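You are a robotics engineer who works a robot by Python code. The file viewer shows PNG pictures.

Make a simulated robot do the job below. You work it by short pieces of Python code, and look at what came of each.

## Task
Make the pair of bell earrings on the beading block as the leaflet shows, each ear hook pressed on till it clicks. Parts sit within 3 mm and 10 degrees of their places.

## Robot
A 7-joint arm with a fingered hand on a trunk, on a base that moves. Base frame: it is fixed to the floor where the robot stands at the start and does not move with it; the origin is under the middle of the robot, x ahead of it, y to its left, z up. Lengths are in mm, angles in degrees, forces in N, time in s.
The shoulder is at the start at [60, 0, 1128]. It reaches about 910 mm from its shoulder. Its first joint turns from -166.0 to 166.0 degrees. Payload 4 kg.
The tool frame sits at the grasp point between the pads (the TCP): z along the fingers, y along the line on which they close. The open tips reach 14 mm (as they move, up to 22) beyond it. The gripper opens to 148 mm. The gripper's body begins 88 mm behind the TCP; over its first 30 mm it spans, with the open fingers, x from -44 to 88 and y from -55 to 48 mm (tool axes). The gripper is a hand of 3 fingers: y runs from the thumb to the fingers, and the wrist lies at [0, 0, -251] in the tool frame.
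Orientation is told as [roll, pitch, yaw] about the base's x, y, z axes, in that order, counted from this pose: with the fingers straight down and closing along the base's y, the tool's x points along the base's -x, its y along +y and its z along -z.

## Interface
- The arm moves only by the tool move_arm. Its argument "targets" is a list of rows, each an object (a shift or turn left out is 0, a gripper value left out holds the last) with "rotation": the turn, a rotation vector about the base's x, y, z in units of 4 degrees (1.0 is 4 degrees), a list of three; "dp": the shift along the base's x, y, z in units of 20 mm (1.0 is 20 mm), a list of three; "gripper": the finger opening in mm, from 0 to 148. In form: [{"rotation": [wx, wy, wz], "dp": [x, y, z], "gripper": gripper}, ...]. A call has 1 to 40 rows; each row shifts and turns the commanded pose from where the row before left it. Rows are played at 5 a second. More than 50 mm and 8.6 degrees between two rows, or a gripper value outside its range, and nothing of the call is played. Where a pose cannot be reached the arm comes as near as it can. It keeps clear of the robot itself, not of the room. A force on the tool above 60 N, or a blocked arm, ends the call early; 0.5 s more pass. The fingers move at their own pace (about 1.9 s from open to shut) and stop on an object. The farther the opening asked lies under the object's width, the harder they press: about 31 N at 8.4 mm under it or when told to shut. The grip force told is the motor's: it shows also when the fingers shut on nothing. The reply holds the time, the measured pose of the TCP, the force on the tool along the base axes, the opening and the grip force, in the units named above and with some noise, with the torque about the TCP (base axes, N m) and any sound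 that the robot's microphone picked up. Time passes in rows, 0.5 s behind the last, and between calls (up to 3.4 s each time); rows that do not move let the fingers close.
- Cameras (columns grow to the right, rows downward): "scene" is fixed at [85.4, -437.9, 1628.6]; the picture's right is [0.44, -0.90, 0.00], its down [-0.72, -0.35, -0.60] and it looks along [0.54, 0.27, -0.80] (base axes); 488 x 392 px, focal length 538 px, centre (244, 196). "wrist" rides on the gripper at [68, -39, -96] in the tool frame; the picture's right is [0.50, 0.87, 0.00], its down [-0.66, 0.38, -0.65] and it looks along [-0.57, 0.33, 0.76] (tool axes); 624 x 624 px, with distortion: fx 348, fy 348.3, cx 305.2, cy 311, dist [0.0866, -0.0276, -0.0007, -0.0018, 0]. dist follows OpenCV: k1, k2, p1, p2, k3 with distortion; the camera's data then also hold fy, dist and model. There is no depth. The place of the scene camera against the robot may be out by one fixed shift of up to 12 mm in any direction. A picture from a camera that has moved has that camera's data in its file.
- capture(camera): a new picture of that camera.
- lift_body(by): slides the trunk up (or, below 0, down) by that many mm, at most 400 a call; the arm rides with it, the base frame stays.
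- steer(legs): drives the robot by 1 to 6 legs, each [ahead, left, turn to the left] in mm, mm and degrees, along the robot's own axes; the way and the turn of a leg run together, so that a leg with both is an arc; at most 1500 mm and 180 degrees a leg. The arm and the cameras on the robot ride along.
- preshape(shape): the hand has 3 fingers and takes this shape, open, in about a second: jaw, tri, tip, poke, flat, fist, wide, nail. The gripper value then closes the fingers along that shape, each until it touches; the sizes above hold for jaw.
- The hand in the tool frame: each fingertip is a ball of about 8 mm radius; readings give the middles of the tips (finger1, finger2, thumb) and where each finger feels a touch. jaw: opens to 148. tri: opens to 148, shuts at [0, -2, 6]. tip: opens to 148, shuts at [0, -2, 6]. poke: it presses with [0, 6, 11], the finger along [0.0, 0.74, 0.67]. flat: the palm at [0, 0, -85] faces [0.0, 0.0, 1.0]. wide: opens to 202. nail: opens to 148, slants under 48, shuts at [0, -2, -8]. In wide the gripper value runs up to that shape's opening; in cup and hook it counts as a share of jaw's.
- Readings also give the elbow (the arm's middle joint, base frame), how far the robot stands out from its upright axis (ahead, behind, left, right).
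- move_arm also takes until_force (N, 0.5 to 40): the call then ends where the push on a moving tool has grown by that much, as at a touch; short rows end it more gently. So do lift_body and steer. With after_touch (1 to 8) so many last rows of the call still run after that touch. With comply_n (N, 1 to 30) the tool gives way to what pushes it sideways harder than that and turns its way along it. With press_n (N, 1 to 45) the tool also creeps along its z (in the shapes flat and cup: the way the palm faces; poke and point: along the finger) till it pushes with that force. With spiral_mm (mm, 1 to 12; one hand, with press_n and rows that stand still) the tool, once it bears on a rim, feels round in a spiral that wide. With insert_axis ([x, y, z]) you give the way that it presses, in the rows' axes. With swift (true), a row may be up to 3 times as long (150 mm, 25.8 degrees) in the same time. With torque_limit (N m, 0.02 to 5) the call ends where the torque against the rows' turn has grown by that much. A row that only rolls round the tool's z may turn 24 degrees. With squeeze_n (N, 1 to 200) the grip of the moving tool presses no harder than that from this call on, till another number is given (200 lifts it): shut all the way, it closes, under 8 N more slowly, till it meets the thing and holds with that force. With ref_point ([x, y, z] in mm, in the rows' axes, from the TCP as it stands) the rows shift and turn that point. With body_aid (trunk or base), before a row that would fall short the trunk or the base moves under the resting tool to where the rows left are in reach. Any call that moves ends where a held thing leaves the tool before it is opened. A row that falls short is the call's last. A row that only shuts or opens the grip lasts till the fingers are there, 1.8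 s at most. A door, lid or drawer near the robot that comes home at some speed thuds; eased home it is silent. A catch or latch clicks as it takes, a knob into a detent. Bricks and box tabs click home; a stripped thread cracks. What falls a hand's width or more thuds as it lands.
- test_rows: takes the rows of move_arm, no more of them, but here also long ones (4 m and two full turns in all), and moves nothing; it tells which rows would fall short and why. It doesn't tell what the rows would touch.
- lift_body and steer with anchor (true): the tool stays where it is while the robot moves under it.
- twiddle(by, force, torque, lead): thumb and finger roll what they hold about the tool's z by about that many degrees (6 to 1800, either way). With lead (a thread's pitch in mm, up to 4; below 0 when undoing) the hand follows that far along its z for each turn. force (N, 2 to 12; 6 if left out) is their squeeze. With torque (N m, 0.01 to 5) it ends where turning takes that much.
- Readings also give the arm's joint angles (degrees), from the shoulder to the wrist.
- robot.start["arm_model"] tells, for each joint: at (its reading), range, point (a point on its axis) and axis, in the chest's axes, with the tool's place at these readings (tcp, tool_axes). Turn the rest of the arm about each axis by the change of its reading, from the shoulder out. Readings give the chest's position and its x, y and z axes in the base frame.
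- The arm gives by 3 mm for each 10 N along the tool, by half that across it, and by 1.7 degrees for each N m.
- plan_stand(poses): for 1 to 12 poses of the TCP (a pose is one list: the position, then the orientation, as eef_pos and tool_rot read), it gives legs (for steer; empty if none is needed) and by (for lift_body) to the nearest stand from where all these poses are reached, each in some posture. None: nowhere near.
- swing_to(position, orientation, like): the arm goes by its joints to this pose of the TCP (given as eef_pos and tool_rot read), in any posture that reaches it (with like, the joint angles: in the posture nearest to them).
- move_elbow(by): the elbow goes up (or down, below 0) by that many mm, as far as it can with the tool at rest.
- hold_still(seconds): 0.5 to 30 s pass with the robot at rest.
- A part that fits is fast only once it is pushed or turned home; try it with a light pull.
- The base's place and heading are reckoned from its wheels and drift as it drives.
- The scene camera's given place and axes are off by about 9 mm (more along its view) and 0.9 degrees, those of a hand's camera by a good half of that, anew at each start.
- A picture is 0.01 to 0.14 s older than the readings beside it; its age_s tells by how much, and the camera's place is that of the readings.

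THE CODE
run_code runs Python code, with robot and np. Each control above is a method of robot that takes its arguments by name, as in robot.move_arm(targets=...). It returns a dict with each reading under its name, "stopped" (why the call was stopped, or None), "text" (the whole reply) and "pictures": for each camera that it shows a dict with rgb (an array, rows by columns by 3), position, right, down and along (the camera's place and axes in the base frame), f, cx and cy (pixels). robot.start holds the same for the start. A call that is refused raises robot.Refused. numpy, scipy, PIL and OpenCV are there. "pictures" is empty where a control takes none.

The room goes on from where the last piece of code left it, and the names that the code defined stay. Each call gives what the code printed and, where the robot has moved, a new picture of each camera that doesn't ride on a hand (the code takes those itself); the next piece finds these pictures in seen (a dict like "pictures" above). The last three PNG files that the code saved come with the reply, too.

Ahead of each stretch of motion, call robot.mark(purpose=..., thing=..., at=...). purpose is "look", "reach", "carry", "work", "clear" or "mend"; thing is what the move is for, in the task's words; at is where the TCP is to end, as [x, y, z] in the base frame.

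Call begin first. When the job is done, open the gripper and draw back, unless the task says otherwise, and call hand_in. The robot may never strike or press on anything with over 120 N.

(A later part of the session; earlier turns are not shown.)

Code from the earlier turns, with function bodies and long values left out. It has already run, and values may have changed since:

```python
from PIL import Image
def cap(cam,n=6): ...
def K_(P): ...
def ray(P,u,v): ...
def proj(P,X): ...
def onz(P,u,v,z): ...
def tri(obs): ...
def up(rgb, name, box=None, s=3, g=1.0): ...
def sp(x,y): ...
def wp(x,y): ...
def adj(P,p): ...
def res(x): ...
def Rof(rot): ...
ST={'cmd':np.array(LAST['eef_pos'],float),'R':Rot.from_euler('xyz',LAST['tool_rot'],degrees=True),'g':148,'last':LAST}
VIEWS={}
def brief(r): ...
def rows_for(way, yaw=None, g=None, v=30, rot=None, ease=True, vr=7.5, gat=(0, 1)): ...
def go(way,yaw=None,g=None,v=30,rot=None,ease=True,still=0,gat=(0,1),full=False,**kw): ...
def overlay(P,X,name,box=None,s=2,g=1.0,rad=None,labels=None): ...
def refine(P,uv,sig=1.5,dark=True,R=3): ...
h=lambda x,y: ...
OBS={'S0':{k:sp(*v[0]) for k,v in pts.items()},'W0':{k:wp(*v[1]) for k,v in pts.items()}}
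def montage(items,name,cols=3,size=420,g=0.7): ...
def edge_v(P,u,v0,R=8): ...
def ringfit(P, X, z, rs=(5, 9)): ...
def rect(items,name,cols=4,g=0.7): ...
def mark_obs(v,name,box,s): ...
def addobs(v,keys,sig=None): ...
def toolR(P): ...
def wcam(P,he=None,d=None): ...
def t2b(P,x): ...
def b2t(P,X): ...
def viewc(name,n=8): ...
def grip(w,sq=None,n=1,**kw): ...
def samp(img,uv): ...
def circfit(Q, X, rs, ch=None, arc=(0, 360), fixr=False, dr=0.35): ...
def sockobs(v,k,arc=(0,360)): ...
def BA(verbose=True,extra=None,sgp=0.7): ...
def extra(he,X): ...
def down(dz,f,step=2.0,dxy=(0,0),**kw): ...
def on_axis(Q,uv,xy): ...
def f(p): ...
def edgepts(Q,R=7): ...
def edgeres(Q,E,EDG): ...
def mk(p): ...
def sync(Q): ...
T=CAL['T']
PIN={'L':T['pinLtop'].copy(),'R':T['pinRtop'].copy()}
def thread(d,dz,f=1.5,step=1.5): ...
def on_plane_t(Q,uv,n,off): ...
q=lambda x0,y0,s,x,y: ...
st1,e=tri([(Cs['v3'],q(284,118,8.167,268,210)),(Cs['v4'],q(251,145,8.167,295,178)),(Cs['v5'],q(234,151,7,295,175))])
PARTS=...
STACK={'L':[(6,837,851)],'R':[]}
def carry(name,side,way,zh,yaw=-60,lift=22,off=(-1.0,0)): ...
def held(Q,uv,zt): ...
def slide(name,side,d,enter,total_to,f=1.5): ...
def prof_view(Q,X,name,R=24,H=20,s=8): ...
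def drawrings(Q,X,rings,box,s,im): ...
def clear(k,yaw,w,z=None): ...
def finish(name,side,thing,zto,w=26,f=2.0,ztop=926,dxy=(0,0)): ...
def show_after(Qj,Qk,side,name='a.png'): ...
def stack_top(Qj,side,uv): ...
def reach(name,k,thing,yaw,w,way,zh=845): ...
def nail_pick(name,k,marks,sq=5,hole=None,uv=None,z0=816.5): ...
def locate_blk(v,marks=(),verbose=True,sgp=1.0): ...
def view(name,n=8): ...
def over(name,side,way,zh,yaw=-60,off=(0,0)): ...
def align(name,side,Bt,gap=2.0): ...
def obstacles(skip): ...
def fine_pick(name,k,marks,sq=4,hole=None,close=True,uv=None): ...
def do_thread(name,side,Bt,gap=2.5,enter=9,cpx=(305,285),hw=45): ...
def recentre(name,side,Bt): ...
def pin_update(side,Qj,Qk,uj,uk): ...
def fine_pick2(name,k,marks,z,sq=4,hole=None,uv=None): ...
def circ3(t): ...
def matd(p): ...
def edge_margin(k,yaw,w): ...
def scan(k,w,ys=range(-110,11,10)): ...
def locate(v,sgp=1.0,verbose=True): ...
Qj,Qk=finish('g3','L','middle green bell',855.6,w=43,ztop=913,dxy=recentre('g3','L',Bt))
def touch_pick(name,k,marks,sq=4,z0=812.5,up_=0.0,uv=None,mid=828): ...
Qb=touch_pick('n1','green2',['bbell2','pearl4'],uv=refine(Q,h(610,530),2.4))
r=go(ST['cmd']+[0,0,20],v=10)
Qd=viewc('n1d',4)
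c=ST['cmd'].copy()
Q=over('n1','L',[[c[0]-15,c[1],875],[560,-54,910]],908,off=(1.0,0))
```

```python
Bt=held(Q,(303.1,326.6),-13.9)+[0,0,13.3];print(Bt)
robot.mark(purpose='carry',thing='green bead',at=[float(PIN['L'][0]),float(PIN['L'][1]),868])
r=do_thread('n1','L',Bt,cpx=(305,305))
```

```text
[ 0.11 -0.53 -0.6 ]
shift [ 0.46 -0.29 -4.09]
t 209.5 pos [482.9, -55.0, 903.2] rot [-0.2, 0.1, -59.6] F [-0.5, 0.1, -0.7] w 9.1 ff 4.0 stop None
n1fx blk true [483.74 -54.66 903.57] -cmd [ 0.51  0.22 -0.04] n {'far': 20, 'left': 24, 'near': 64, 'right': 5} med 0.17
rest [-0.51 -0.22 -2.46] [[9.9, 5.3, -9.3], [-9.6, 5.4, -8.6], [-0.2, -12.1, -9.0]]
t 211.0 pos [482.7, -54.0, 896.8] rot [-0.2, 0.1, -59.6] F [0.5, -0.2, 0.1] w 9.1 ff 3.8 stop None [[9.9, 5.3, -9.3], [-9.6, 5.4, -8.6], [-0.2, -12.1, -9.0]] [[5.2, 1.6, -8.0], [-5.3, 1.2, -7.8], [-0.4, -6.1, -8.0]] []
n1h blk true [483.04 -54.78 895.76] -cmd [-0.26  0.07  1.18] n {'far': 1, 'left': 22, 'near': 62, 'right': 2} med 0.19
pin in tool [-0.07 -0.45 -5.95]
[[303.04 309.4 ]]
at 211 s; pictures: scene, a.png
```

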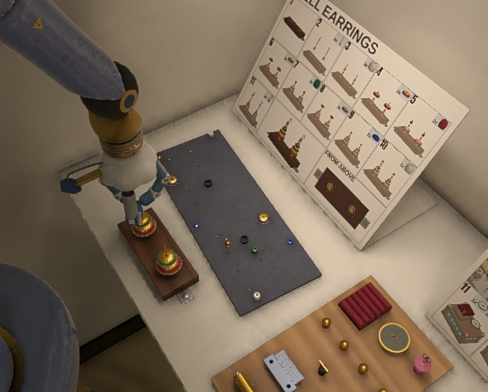

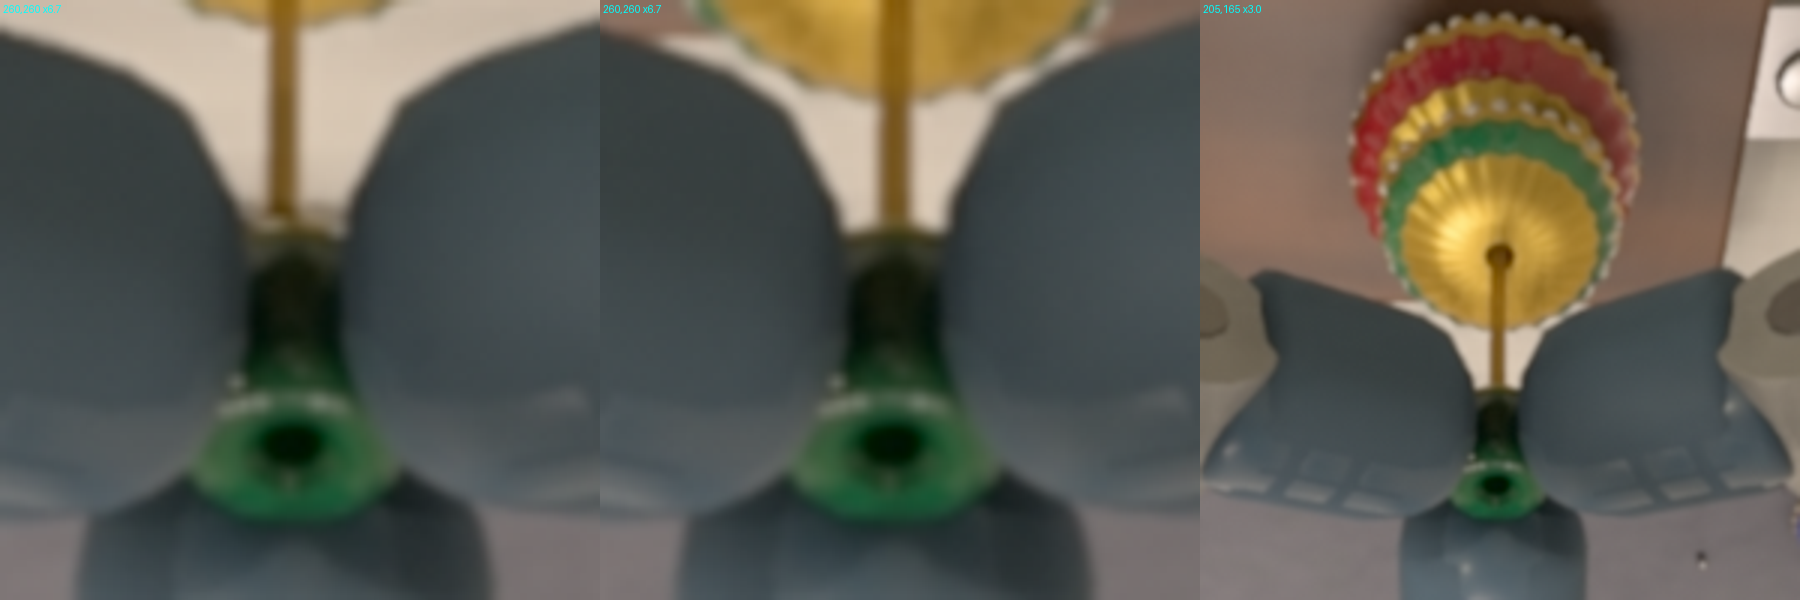

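```python
Qj,Qk=finish('n1','L','green bead',zto=868,w=24,ztop=913,dxy=recentre('n1','L',Bt))
if Qj is not None: show_after(Qj,Qk,'L')
```

```text
t 212.6 pos [482.9, -56.9, 867.2] rot [-0.2, 0.1, -59.6] F [-0.3, -0.3, -0.4] w 8.5 ff 4.3 stop None [[10.7, 4.8, -7.6], [-9.6, 5.4, -8.6], [-0.2, -12.1, -9.0]] [[4.8, 0.0, -7.3], [-5.1, 2.2, -7.6], [-0.7, -6.1, -7.7]] []
t 214.0 pos [482.8, -56.9, 867.5] rot [-0.2, 0.1, -59.6] F [0.5, 0.1, 0.0] w 23.3 ff 0.1 stop None [[16.9, 9.1, -7.7], [-17.9, 10.1, -8.8], [0.1, -19.8, -7.3]] []
n1j blk true [483.2  -55.6  867.92] -cmd [ 0.02 -0.76 -0.08] n {'far': 0, 'left': 13, 'near': 43, 'right': 0} med 0.37
t 214.9 pos [481.9, -56.0, 913.5] rot [0.1, 0.0, -60.1] F [1.0, 0.4, -0.4] w 23.3 ff 0.1 stop None
n1k blk true [482.09 -55.37 913.6 ] -cmd [-0.63 -0.31  0.6 ] n {'far': 20, 'left': 25, 'near': 67, 'right': 11} med 0.15
at 215 s; pictures: scene, a.png
```

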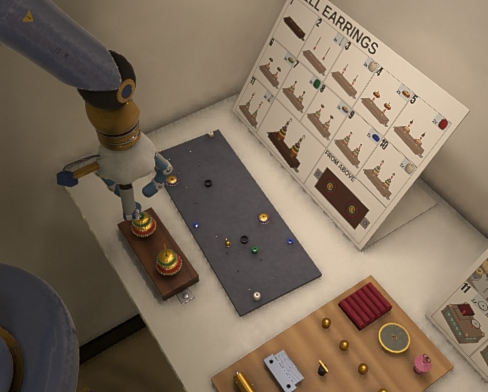

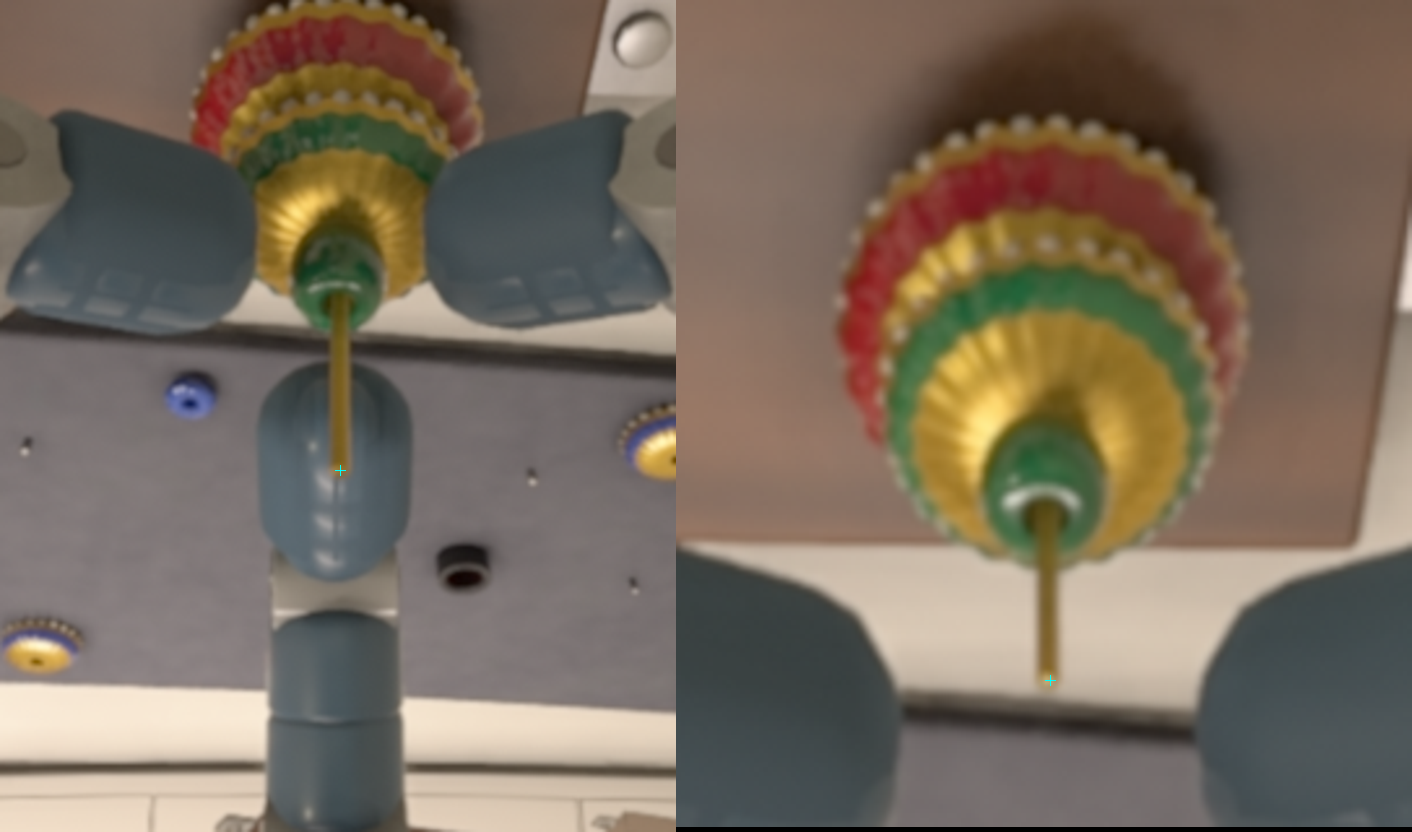

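```python
print(stack_top(Qj,'L',(175+339/2.6-.5,200+303/2.6-.5)),stack_top(Qk,'L',(225+(1045-676)/4.6-.5,130+513/4.6-.5)))
STACK['L'].append((6,868,882))
scan('green1',21,range(-60,31,5))
```

```text
[482.68 -55.13 877.58] [482.58 -55.31 876.75]
nail green1 21 [(-60, -4.6, 'hook1', 61.5), (-55, -6.7, 'hook1', 61.7), (-50, -8.8, 'hook1w', 62.1), (-45, -8.5, 'hook1w', 62.6), (-40, -7.8, 'hook1w', 63.0), (-35, -6.3, 'hook1w', 62.1), (-30, -2.8, 'hook1w', 61.4), (-25, 1.1, 'hook1w', 60.8), (-20, 5.2, 'hook1w', 60.3), (-15, 6.7, 'hold1', 59.9), (-10, 5.1, 'hold1', 59.7), (-5, 3.1, 'hold1', 59.7), (0, 0.9, 'hold1', 59.8), (5, -1.3, 'hold1', 60.0), (10, -3.4, 'hold1', 60.3), (15, -4.9, 'hold1', 60.8), (20, -5.5, 'hold1', 61.4), (25, -5.5, 'hold1', 62.2), (30, -5.5, 'hold1', 63.1)]
at 215 s; pictures: none, as the robot has not moved
```

```python
STACK['L'][-1]=(6,868,879)
Qa=reach('n2','green1','green bead',-17,21,[[497,-85,915],[532,-225,888]],zh=852)
overlay(Qa,[T[k] for k in('green1','bbell1','blue1','pearl1')]+[st1],'a.png',(0,0,624,624),1.8,0.7)
```

```text
t 217.5 pos [536.6, -244.3, 851.8] rot [0.0, 0.2, -17.1] F [-0.4, -0.6, -0.4] w 21.2 ff 0.1 stop None
at 217 s; pictures: scene, a.png
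```

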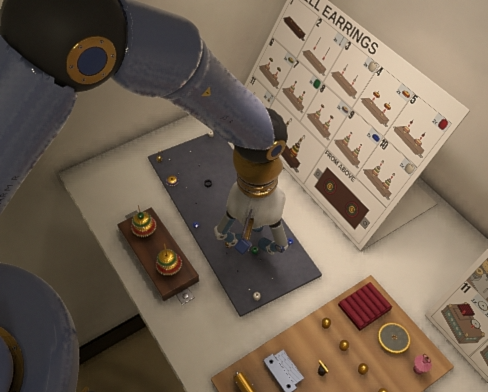

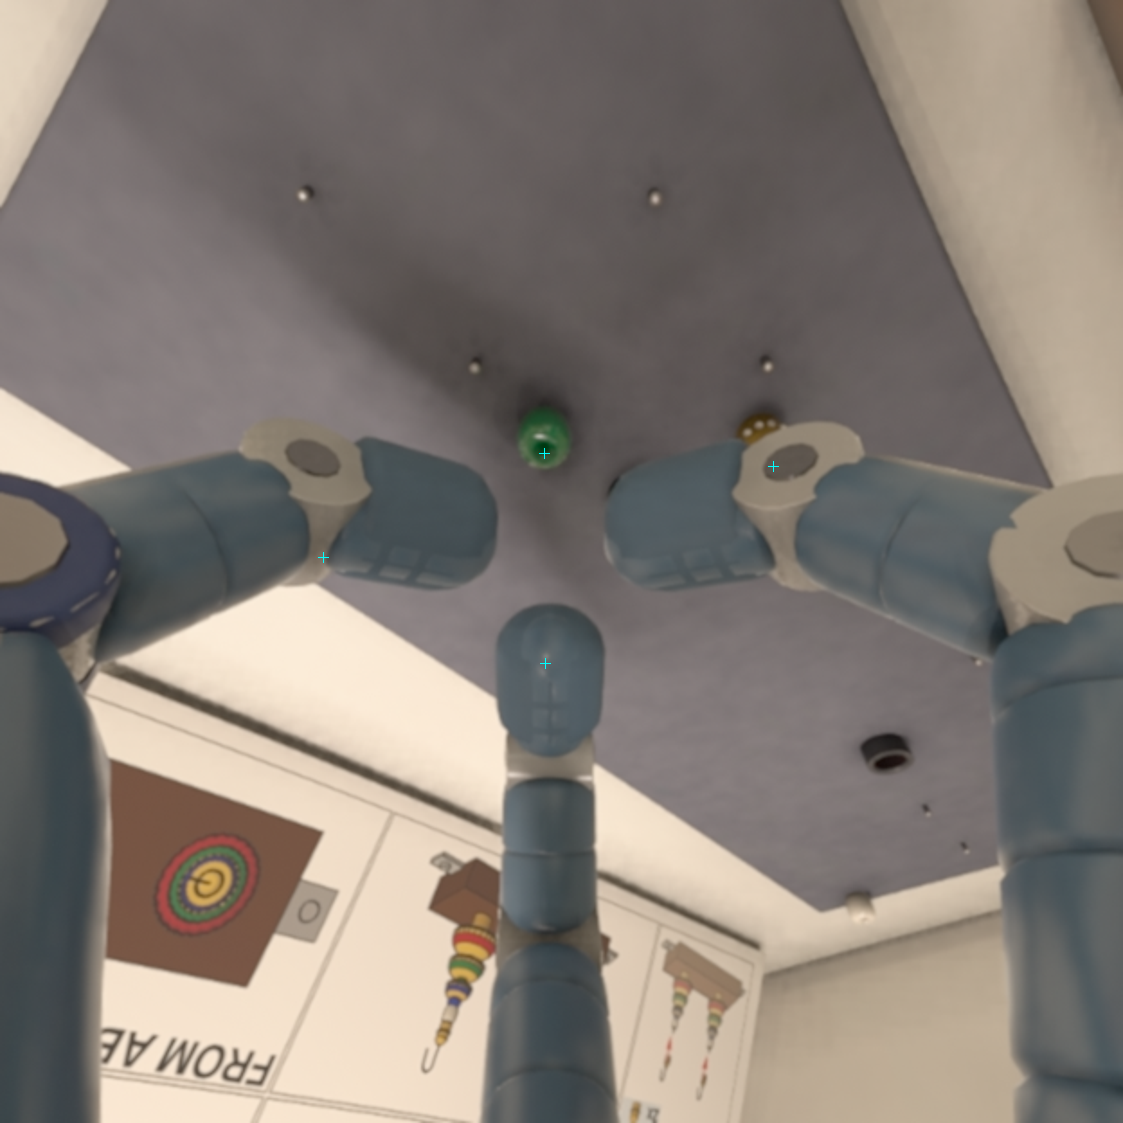

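```python
X=PARTS['green1'][0]
for uv in[(474,367),(767,364),(654,197)]:
    s=onz(Qa,uv[0]/1.8-.5,uv[1]/1.8-.5,809.5);d=s[:2]-X[:2];print(s,np.linalg.norm(d),np.degrees(np.arctan2(d[1],d[0])))
addobs('n2a',['green1','pearl4']);print(OBS['n2a'])
for z in(818,819.5,821,822.5):print(z,onz(Qa,*OBS['n2a']['green1'],z))
print(Qa['eef'],ST['cmd'])
montage([(Qa,(302,246),25),(Qa,T['pearl4'],25)],'a.png',cols=2,size=600)
```

```text
[ 527.56 -262.74  809.5 ] 20.243598731278333 -118.16795326778606
[ 512.96 -201.4   809.5 ] 49.75797229430751 119.0410861850199
[ 488.96 -235.58  809.5 ] 49.048078080306425 169.04996252418036
{'green1': (300.8125, 248.3125), 'pearl4': (483.5625, 504.6875)}
818 [ 538.61 -245.12  818.  ]
819.5 [ 537.74 -245.31  819.5 ]
821 [ 536.87 -245.5   821.  ]
822.5 [ 535.99 -245.69  822.5 ]
[ 536.6 -244.3  851.8] [ 537.12 -244.9   852.  ]
at 217 s; pictures: a.png
```

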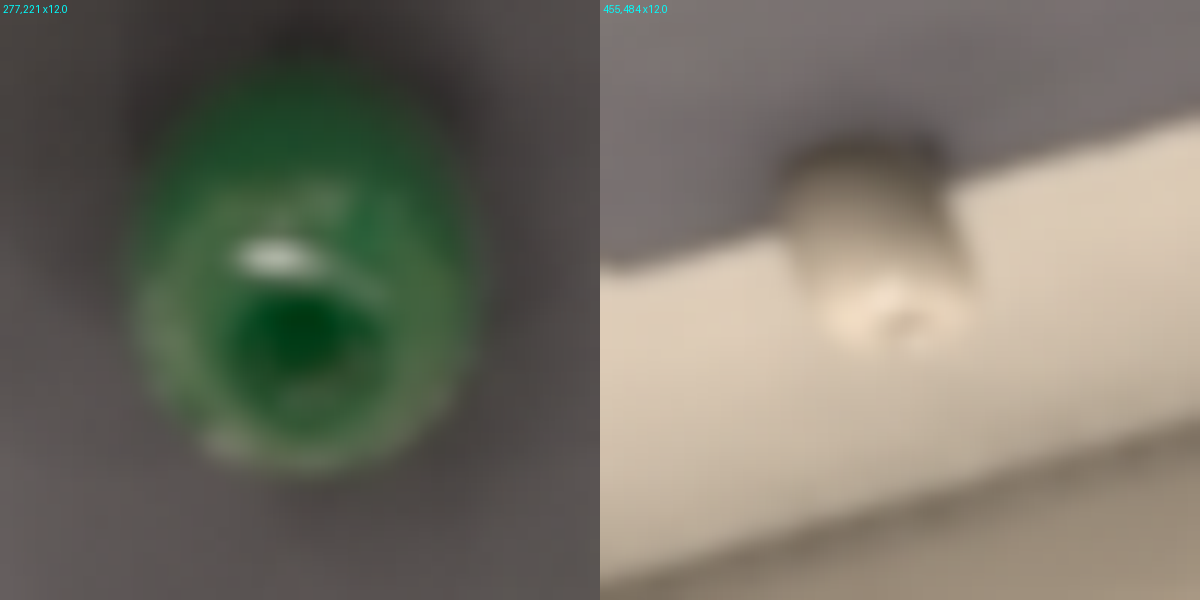

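```python
X=onz(Qa,302.2,250.5,822.0);print(X, clear('green1',-8,18))
sync(Qa)
r=go([[X[0],X[1],832]],yaw=-8,g=17.8,v=13,squeeze_n=200)
r=go([[X[0],X[1],812.5]],v=13)
r=down(7,1.5,1.4)
Qb=viewc('n2b')
montage([(Qb,(305,305),60)],'a.png',cols=1,size=720)
```

```text
[ 537.11 -244.89  822.  ] (4.1, 'hold1')
t 218.3 pos [537.0, -245.9, 832.1] rot [-0.1, 0.2, -7.9] F [0.1, -0.2, 0.0] w 17.4 ff 0.1 stop None
t 219.2 pos [538.2, -245.4, 812.8] rot [-0.1, 0.2, -8.0] F [-0.3, -0.5, -0.6] w 17.4 ff 0.1 stop None
t 220.8 pos [538.4, -245.7, 807.8] rot [-0.1, 0.1, -8.0] F [-0.8, 0.2, 0.9] w 18.2 ff 0.0 stop stopped in row 5: the force on the tool changed by as m
['fingertips: [[14.1, 8.0, -7.6], [-14.7, 8.7, -9.0], [-0.2, -16.9, -7.8]]', 'touch: [-, -, [-0.1, -17.5, -1.4]]']
at 221 s; pictures: scene, a.png
```

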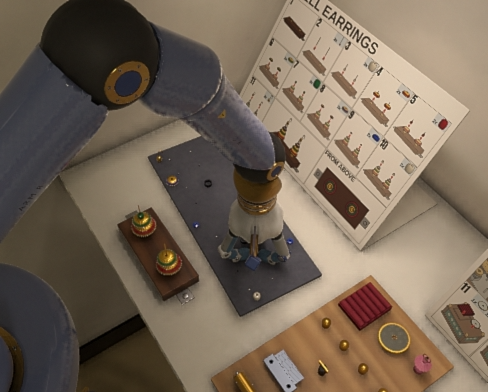

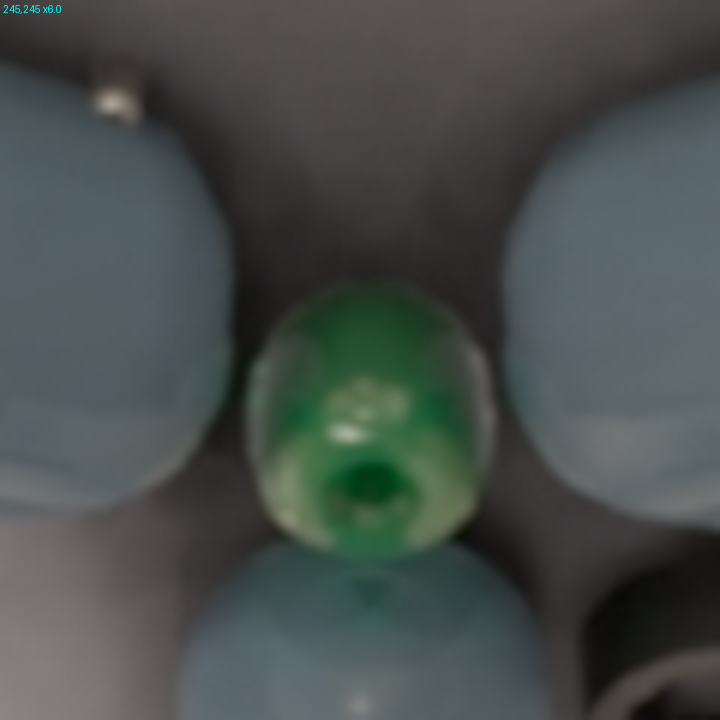

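```python
r=grip(0,4,3);Qc=viewc('n2c')
montage([(Qb,(305,305),45),(Qc,(305,305),45)],'a.png',cols=2,size=720)
```

```text
t 221.9 pos [537.6, -245.2, 807.8] rot [-0.1, 0.2, -8.0] F [0.3, 1.0, 0.1] w 10.2 ff 4.0 stop None [[10.2, 6.8, -8.4], [-10.1, 6.2, -9.2], [-0.5, -11.5, -9.4]] ['touch: [[4.7, 1.4, -7.8], [-4.9, 3.0, -7.7], [-0.8, -6.0, -7.4]]']
at 222 s; pictures: scene, a.png
```

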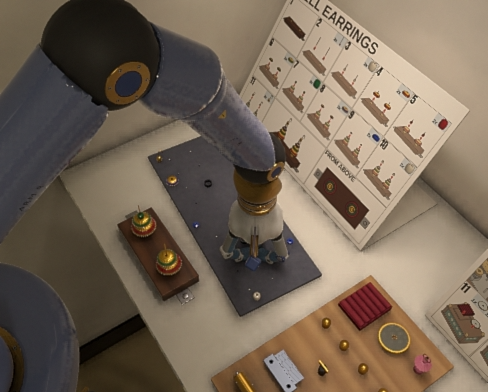

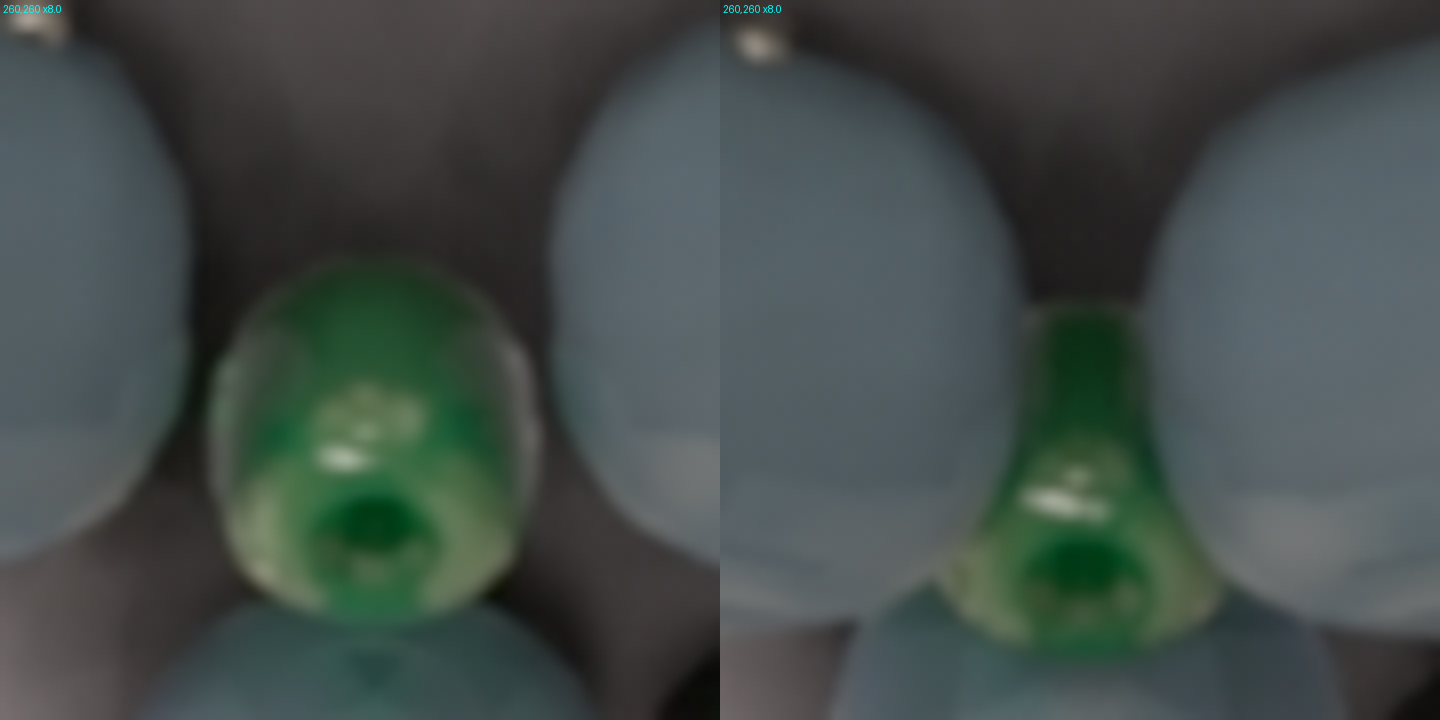

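```python
PARTS.pop('green1')
robot.mark(purpose='carry',thing='green bead',at=[float(PIN['R'][0]),float(PIN['R'][1]),868])
c=ST['cmd'].copy()
r=go([[c[0],c[1],850]],v=18)
Q=over('n2','R',[[c[0]-8,c[1]+6,880],[490,-190,912]],907.7)
montage([(Qc,(305,305),45),(Q,(305,305),45),(Q,(305,265),100)],'a.png',cols=3,size=600)
```

```text
t 223.3 pos [538.2, -245.4, 849.9] rot [-0.1, 0.1, -8.0] F [0.1, -0.5, -0.5] w 9.9 ff 4.1 stop None
t 225.9 pos [438.2, -132.9, 907.9] rot [-0.2, -0.2, -59.8] F [0.4, -0.4, 0.1] w 9.9 ff 4.2 stop None
[[10.2, 6.8, -8.4], [-11.0, 6.3, -9.3], [-0.5, -11.5, -9.4]] [[4.9, 1.9, -7.6], [-5.0, 3.1, -8.3], [-1.5, -6.4, -8.4]]
n2f blk true [ 439.24 -132.46  907.58] -cmd [ 1.47  0.51 -0.12] n {'far': 33, 'left': 11, 'near': 53, 'right': 26} med 0.07
pin in tool [ 0.31 -1.5   5.86] [[300.88 284.42]]
at 226 s; pictures: scene, a.png
```

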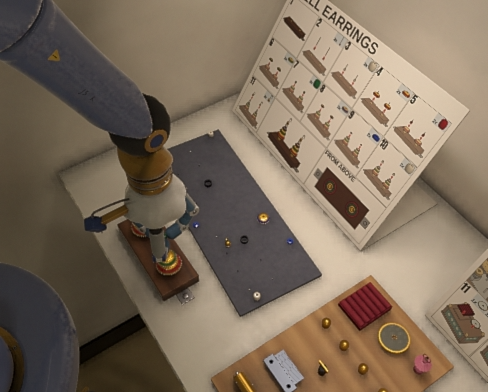

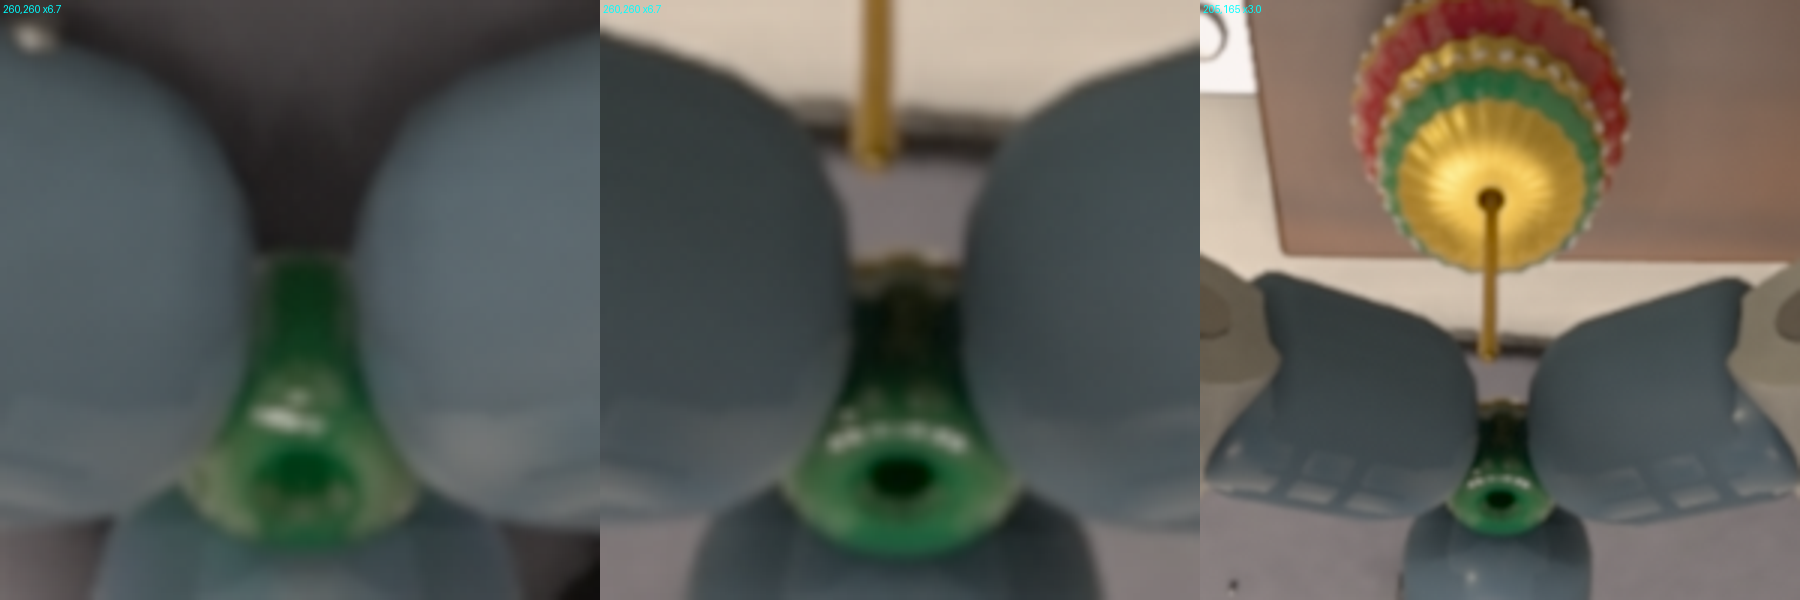

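```python
for z in(-13.9,-14.4,-15):print(held(Q,(304.3,330.9),z))
Bt=held(Q,(304.3,330.9),-14.6)+[0,0,13.3];print(Bt)
r=do_thread('n2','R',Bt,cpx=(305,305))
```

```text
[ -1.25   0.67 -13.9 ]
[ -0.82   0.42 -14.4 ]
[ -0.32   0.12 -15.  ]
[-0.65  0.32 -1.3 ]
shift [-2.08 -0.11 -4.66]
t 226.5 pos [437.6, -133.4, 903.6] rot [-0.2, -0.1, -59.7] F [-0.7, 0.4, -0.1] w 9.9 ff 3.5 stop None
n2fx blk true [ 436.91 -132.52  902.5 ] -cmd [-0.25  0.06 -0.42] n {'far': 17, 'left': 8, 'near': 56, 'right': 26} med 0.08
rest [ 0.25 -0.06 -2.08] [[10.2, 6.8, -8.4], [-11.0, 6.3, -9.3], [-0.5, -11.5, -9.4]]
t 228.1 pos [437.7, -133.7, 893.8] rot [-0.2, -0.1, -59.7] F [0.6, 0.5, 0.0] w 9.5 ff 3.9 stop None [[10.2, 6.8, -8.4], [-11.0, 6.3, -9.3], [-0.5, -11.5, -9.4]] [[5.2, 1.8, -7.7], [-4.3, 3.6, -6.9], [-1.4, -6.8, -7.6]] []
n2h blk true [ 436.96 -132.77  893.33] -cmd [-0.16 -0.21 -0.17] n {'far': 1, 'left': 6, 'near': 51, 'right': 24} med 0.07
pin in tool [-0.6   0.56 -8.39]
[[305.01 316.94]]
at 228 s; pictures: scene, a.png
```

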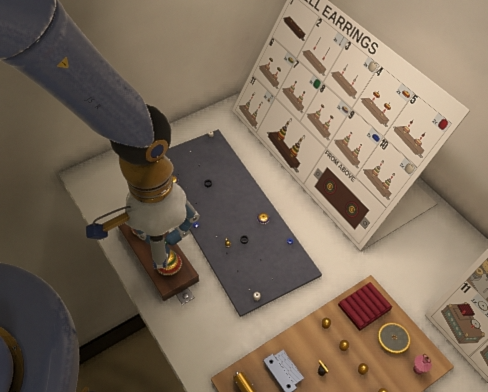

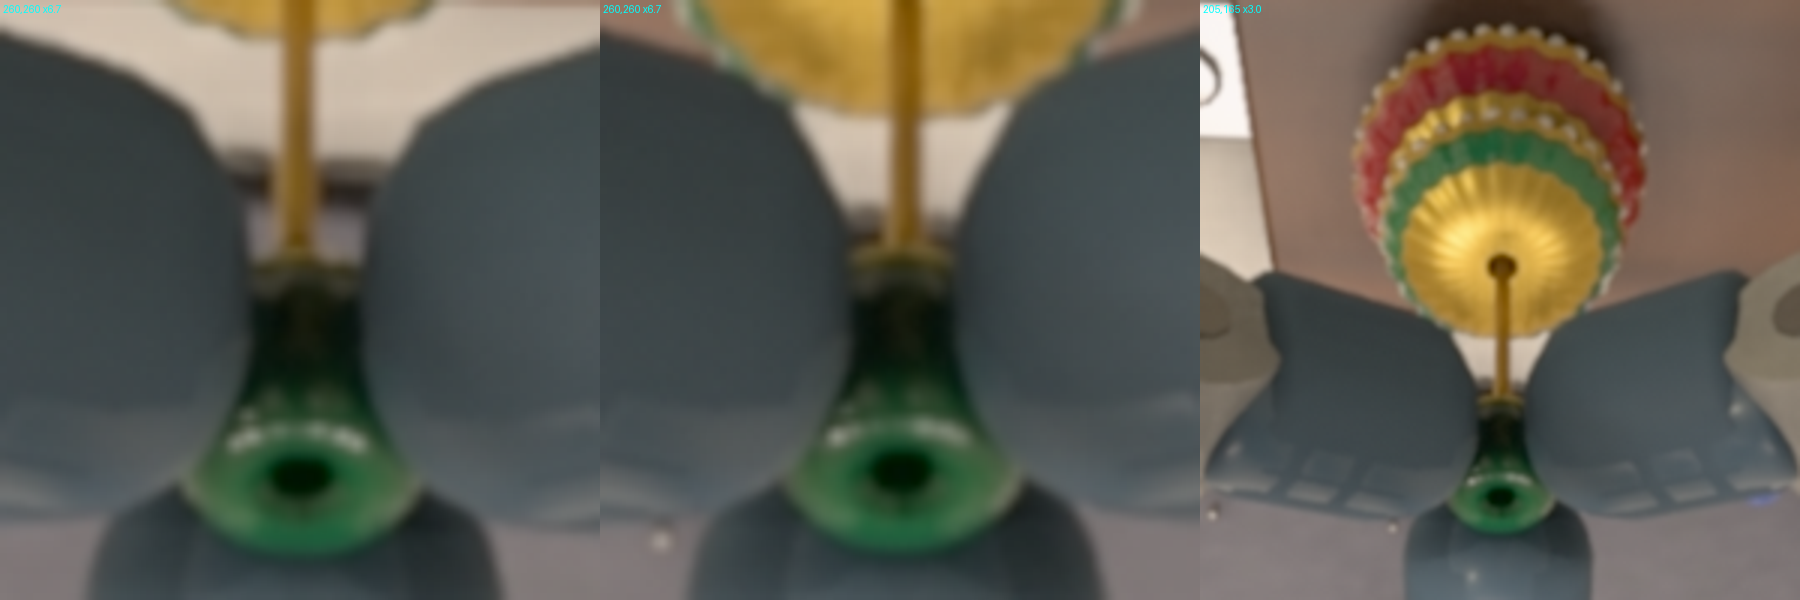

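```python
Qj,Qk=finish('n2','R','green bead',zto=866,w=24,ztop=913,dxy=recentre('n2','R',Bt))
if Qj is not None: show_after(Qj,Qk,'R')
STACK['R'].append((6,868,879))
scan('bbell1',33,range(-110,11,10));scan('bbell2',33,range(-110,11,10))
```

```text
t 229.7 pos [437.2, -134.5, 865.0] rot [-0.2, -0.1, -59.8] F [-0.1, 0.0, -1.1] w 9.7 ff 4.1 stop None [[10.0, 4.9, -8.4], [-9.7, 6.5, -8.4], [-0.5, -11.5, -9.4]] [[5.1, 2.1, -7.7], [-4.6, 2.6, -8.8], [0.9, -5.4, -7.8]] []
t 231.0 pos [437.2, -134.4, 865.2] rot [-0.2, -0.1, -59.7] F [-1.0, 0.6, -0.5] w 23.3 ff 0.1 stop None [[16.9, 9.3, -7.5], [-16.3, 9.8, -8.0], [0.3, -19.5, -9.2]] []
n2j blk true [ 436.9  -133.03  865.73] -cmd [-0.2  -0.39 -0.27] n {'far': 0, 'left': 0, 'near': 46, 'right': 14} med 0.10
t 232.1 pos [437.9, -134.8, 912.5] rot [-0.2, -0.1, -59.7] F [-0.5, -0.1, 0.1] w 23.2 ff 0.2 stop None
n2k blk true [ 437.71 -133.06  912.41] -cmd [-0.06 -0.08 -0.59] n {'far': 18, 'left': 12, 'near': 54, 'right': 26} med 0.09
nail bbell1 33 [(-110, 1.8, 'hold1', 14.4), (-100, 0.4, 'hold1', 11.7), (-90, 2.1, 'hold1', 9.5), (-80, 7.1, 'hold1', 8.1), (-70, 14.0, 'hold1', 7.4), (-60, 21.5, 'hold1', 7.4), (-50, 21.9, 'blue1', 8.2), (-40, 15.4, 'blue1', 9.7), (-30, 10.9, 'blue1', 11.8), (-20, 9.3, 'blue1', 14.6), (-10, 11.2, 'blue1', 17.9), (0, 6.5, 'hold1', 17.6), (10, 1.8, 'hold1', 14.4)]
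nail bbell2 33 [(-110, -1.7, 'hook2w', -7.8), (-100, -3.9, 'hook2w', -6.3), (-90, -2.2, 'hook2', -4.2), (-80, 2.6, 'hook2', -1.4), (-70, 9.8, 'hook2', 1.8), (-60, 17.7, 'hook2', 1.7), (-50, 25.8, 'hook2', -1.6), (-40, 33.0, 'hook2', -4.3), (-30, 31.9, 'hook2w', -6.4), (-20, 23.8, 'hook2w', -7.9), (-10, 15.2, 'hook2w', -8.6), (0, 6.3, 'hook2w', -8.6), (10, -1.7, 'hook2w', -7.8)]
at 232 s; pictures: scene, a.png
```

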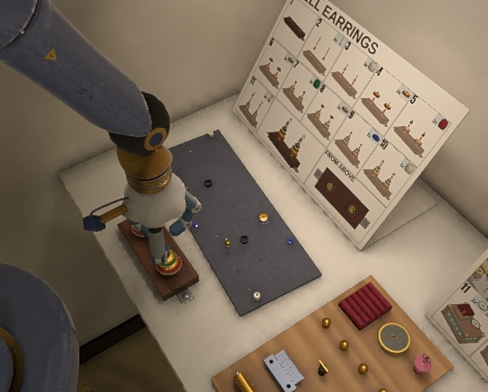

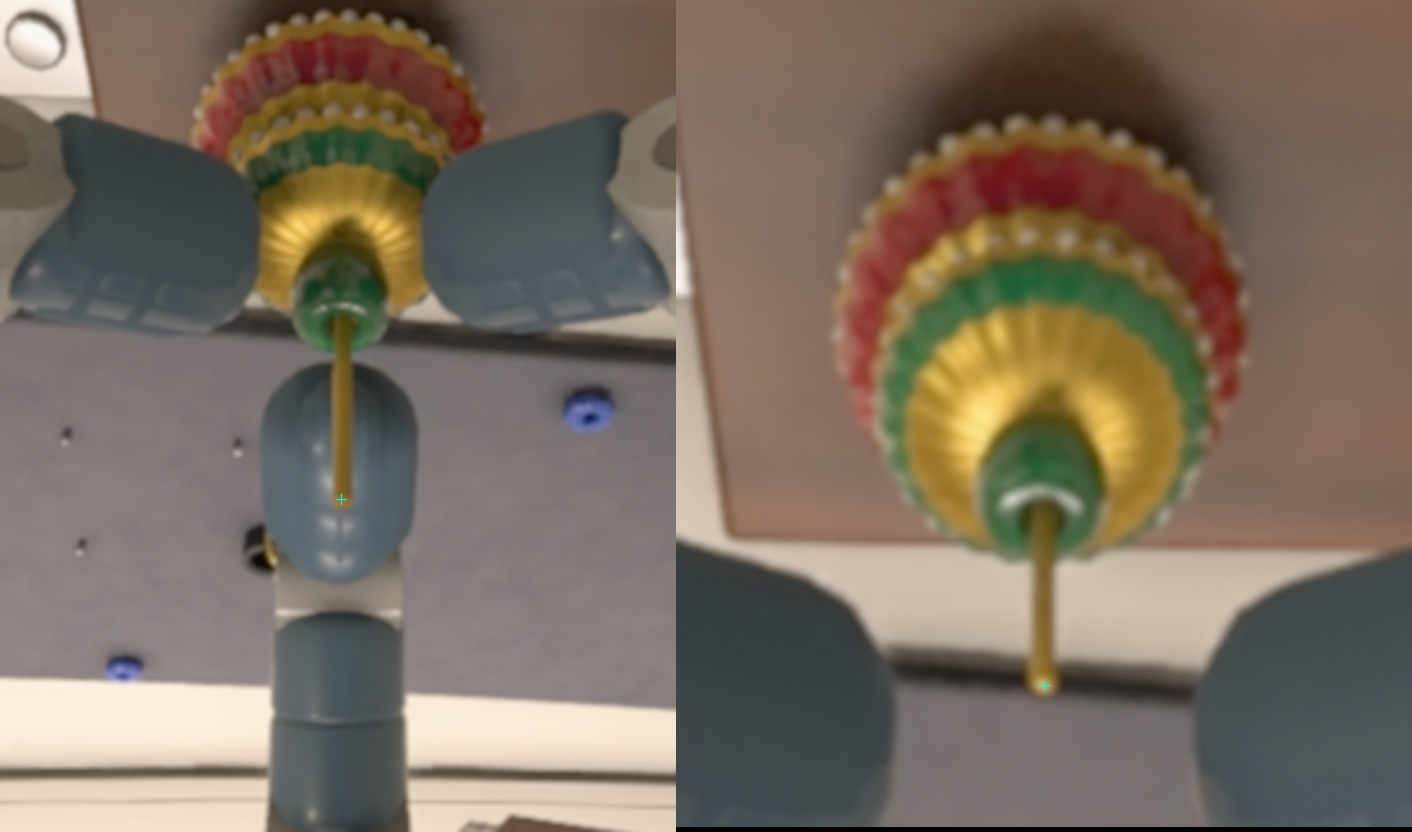

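```python
print(list(VIEWS.keys()))
def ortho(Q,x0=410,x1=790,y0=-370,y1=60,z=809.5,s=3):
    xs=np.arange(x1,x0,-1/s);ys=np.arange(y1,y0,-1/s)
    Xg,Yg=np.meshgrid(xs,ys,indexing='ij')
    P3=np.stack([Xg.ravel(),Yg.ravel(),np.full(Xg.size,z)],1)
    uv=proj(Q,P3).reshape(*Xg.shape,2).astype(np.float32)
    dep=((P3-Q['position'])@Q['along']).reshape(Xg.shape)
    import cv2
    a=np.clip(255*(Q['rgb']/255)**0.7,0,255).astype(np.uint8)
    o=cv2.remap(a,uv[...,0],uv[...,1],cv2.INTER_CUBIC)
    rr=np.linalg.norm(P3-Q['position'],axis=1).reshape(Xg.shape)
    o[dep<0.55*rr]=0
    return Image.fromarray(o)
ortho(locate_blk('n1k',verbose=False)).save('a.png');ortho(locate_blk('n2k',verbose=False)).save('b.png')
```

```text
['v1', 'tmp', 'v2', 's2', 'S0', 'W0', 'v3', 'v4', 'tmp0', 'tmp1', 'v5', 'v6', 'v7', 'v8', 'v9', 'v10', 'v11', 'v12', 'v13', 'v14', 'v15', 'v16', 'v17', 'v18', 'v19', 'v20', 'v21', 'v22', 'v23', 'v24', 'v25', 'v26', 'v27', 'p1a', 'p1b', 'p1c', 'p1d', 'p1e', 'p1f', 'p1g', 'p1h', 'p1i', 'p1j', 'p1k', 'p2a', 'p2b', 'p2c', 'p2f', 'p2fx', 'p2h', 'p2i', 'p2j', 'p2k', 'r1a', 'r1b', 'r1c', 'r1d', 'r2a', 'r2b', 'r2c', 'r2d', 'r2f', 'r2fx', 'r2h', 'r2i', 'r2j', 'r2k', 'r3a', 'r3b', 'r3c', 'r3d', 'r3f', 'r3fx', 'r3h', 'r3i', 'r3j', 'r3k', 'b1a', 'b1b', 'b1c', 'b1d', 'b1f', 'b1fx', 'b1h', 'b1i', 'b1j', 'b1k', 'b2a', 'b2b', 'b2c', 'b2f', 'b2fx', 'b2h', 'b2m', 'b2i', 'b2j', 'b2k', 'g1a', 'g1b', 'g1c', 'g1d', 'g2a', 'g2b', 'g2c', 'g2d', 'g2f', 'g2fx', 'g2h', 'g2i', 'g2j', 'g2k', 'g3a', 'g3b', 'g3c', 'g3f', 'g3fx', 'g3h', 'g3i', 'g3j', 'g3k', 'n1a', 'n1b', 'n1c', 'n1d', 'n1f', 'n1fx', 'n1h', 'n1i', 'n1j', 'n1k', 'n2a', 'n2b', 'n2c', 'n2f', 'n2fx', 'n2h', 'n2i', 'n2j', 'n2k']
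at 232 s; pictures: a.png, b.png
```

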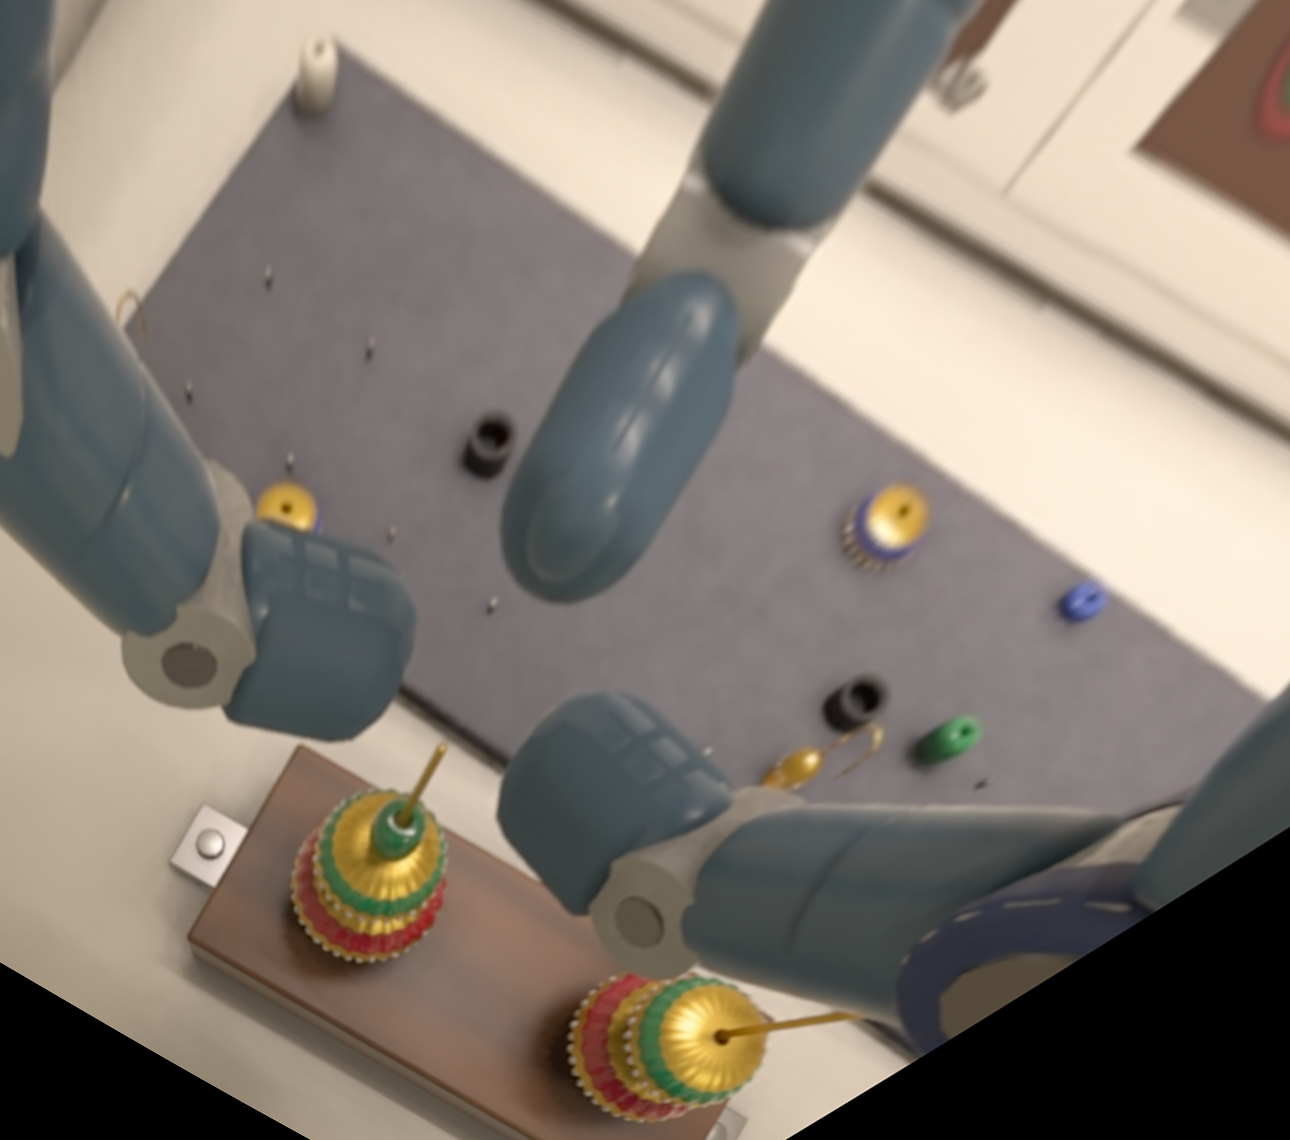

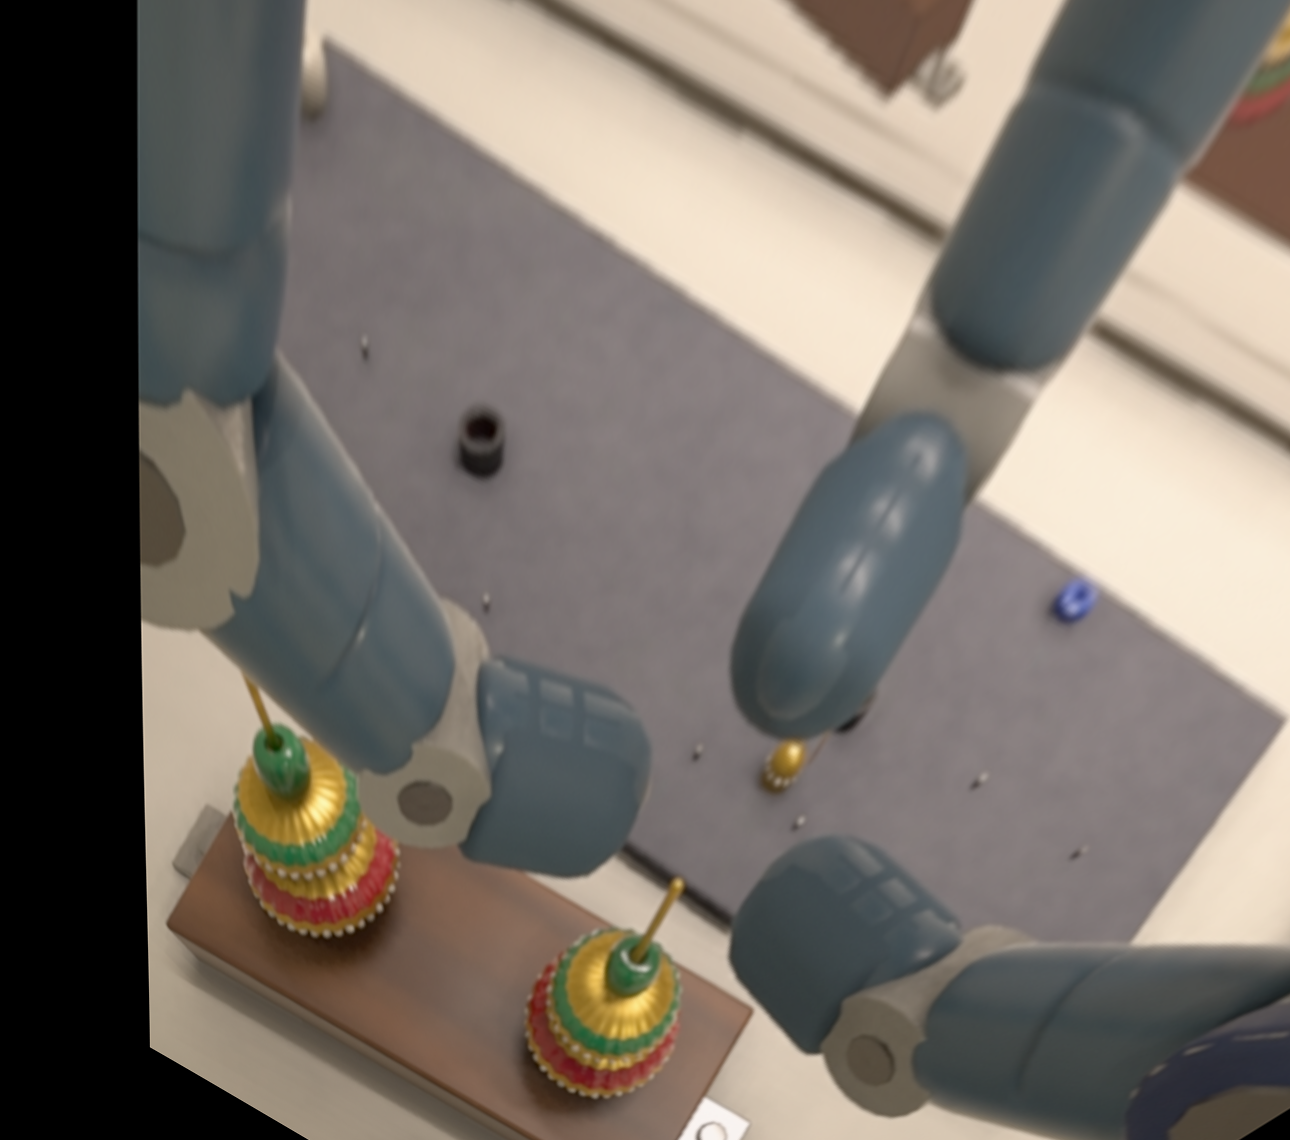

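```python
SEEDS=np.array([(694,-30),(657,-3),(671,-63),(634,-36.7),(610,-70),(586,-102),(537,-170),(513,-201.4),(527.6,-262.7),(503,-297),(489,-235.6)])
Qa=reach('s1','bbell1','small blue bell',-60,33,[[470,-151,915],[592,-220,882]],zh=845)
addobs('s1a',['bbell1','blue1','pearl4','blue2']);print(OBS['s1a'])
overlay(Qa,[T[k] for k in('bbell1','blue1','pearl1','blue2','matFL','matFR')]+[st1],'a.png',(0,0,624,624),1.8,0.7)
```

```text
t 234.4 pos [608.1, -229.8, 845.5] rot [-0.3, 0.0, -59.7] F [0.5, 0.0, 0.1] w 32.3 ff 0.1 stop None
{'bbell1': (303.9375, 254.1875), 'blue1': (137.8125, 268.9375)}
at 234 s; pictures: scene, a.png
```

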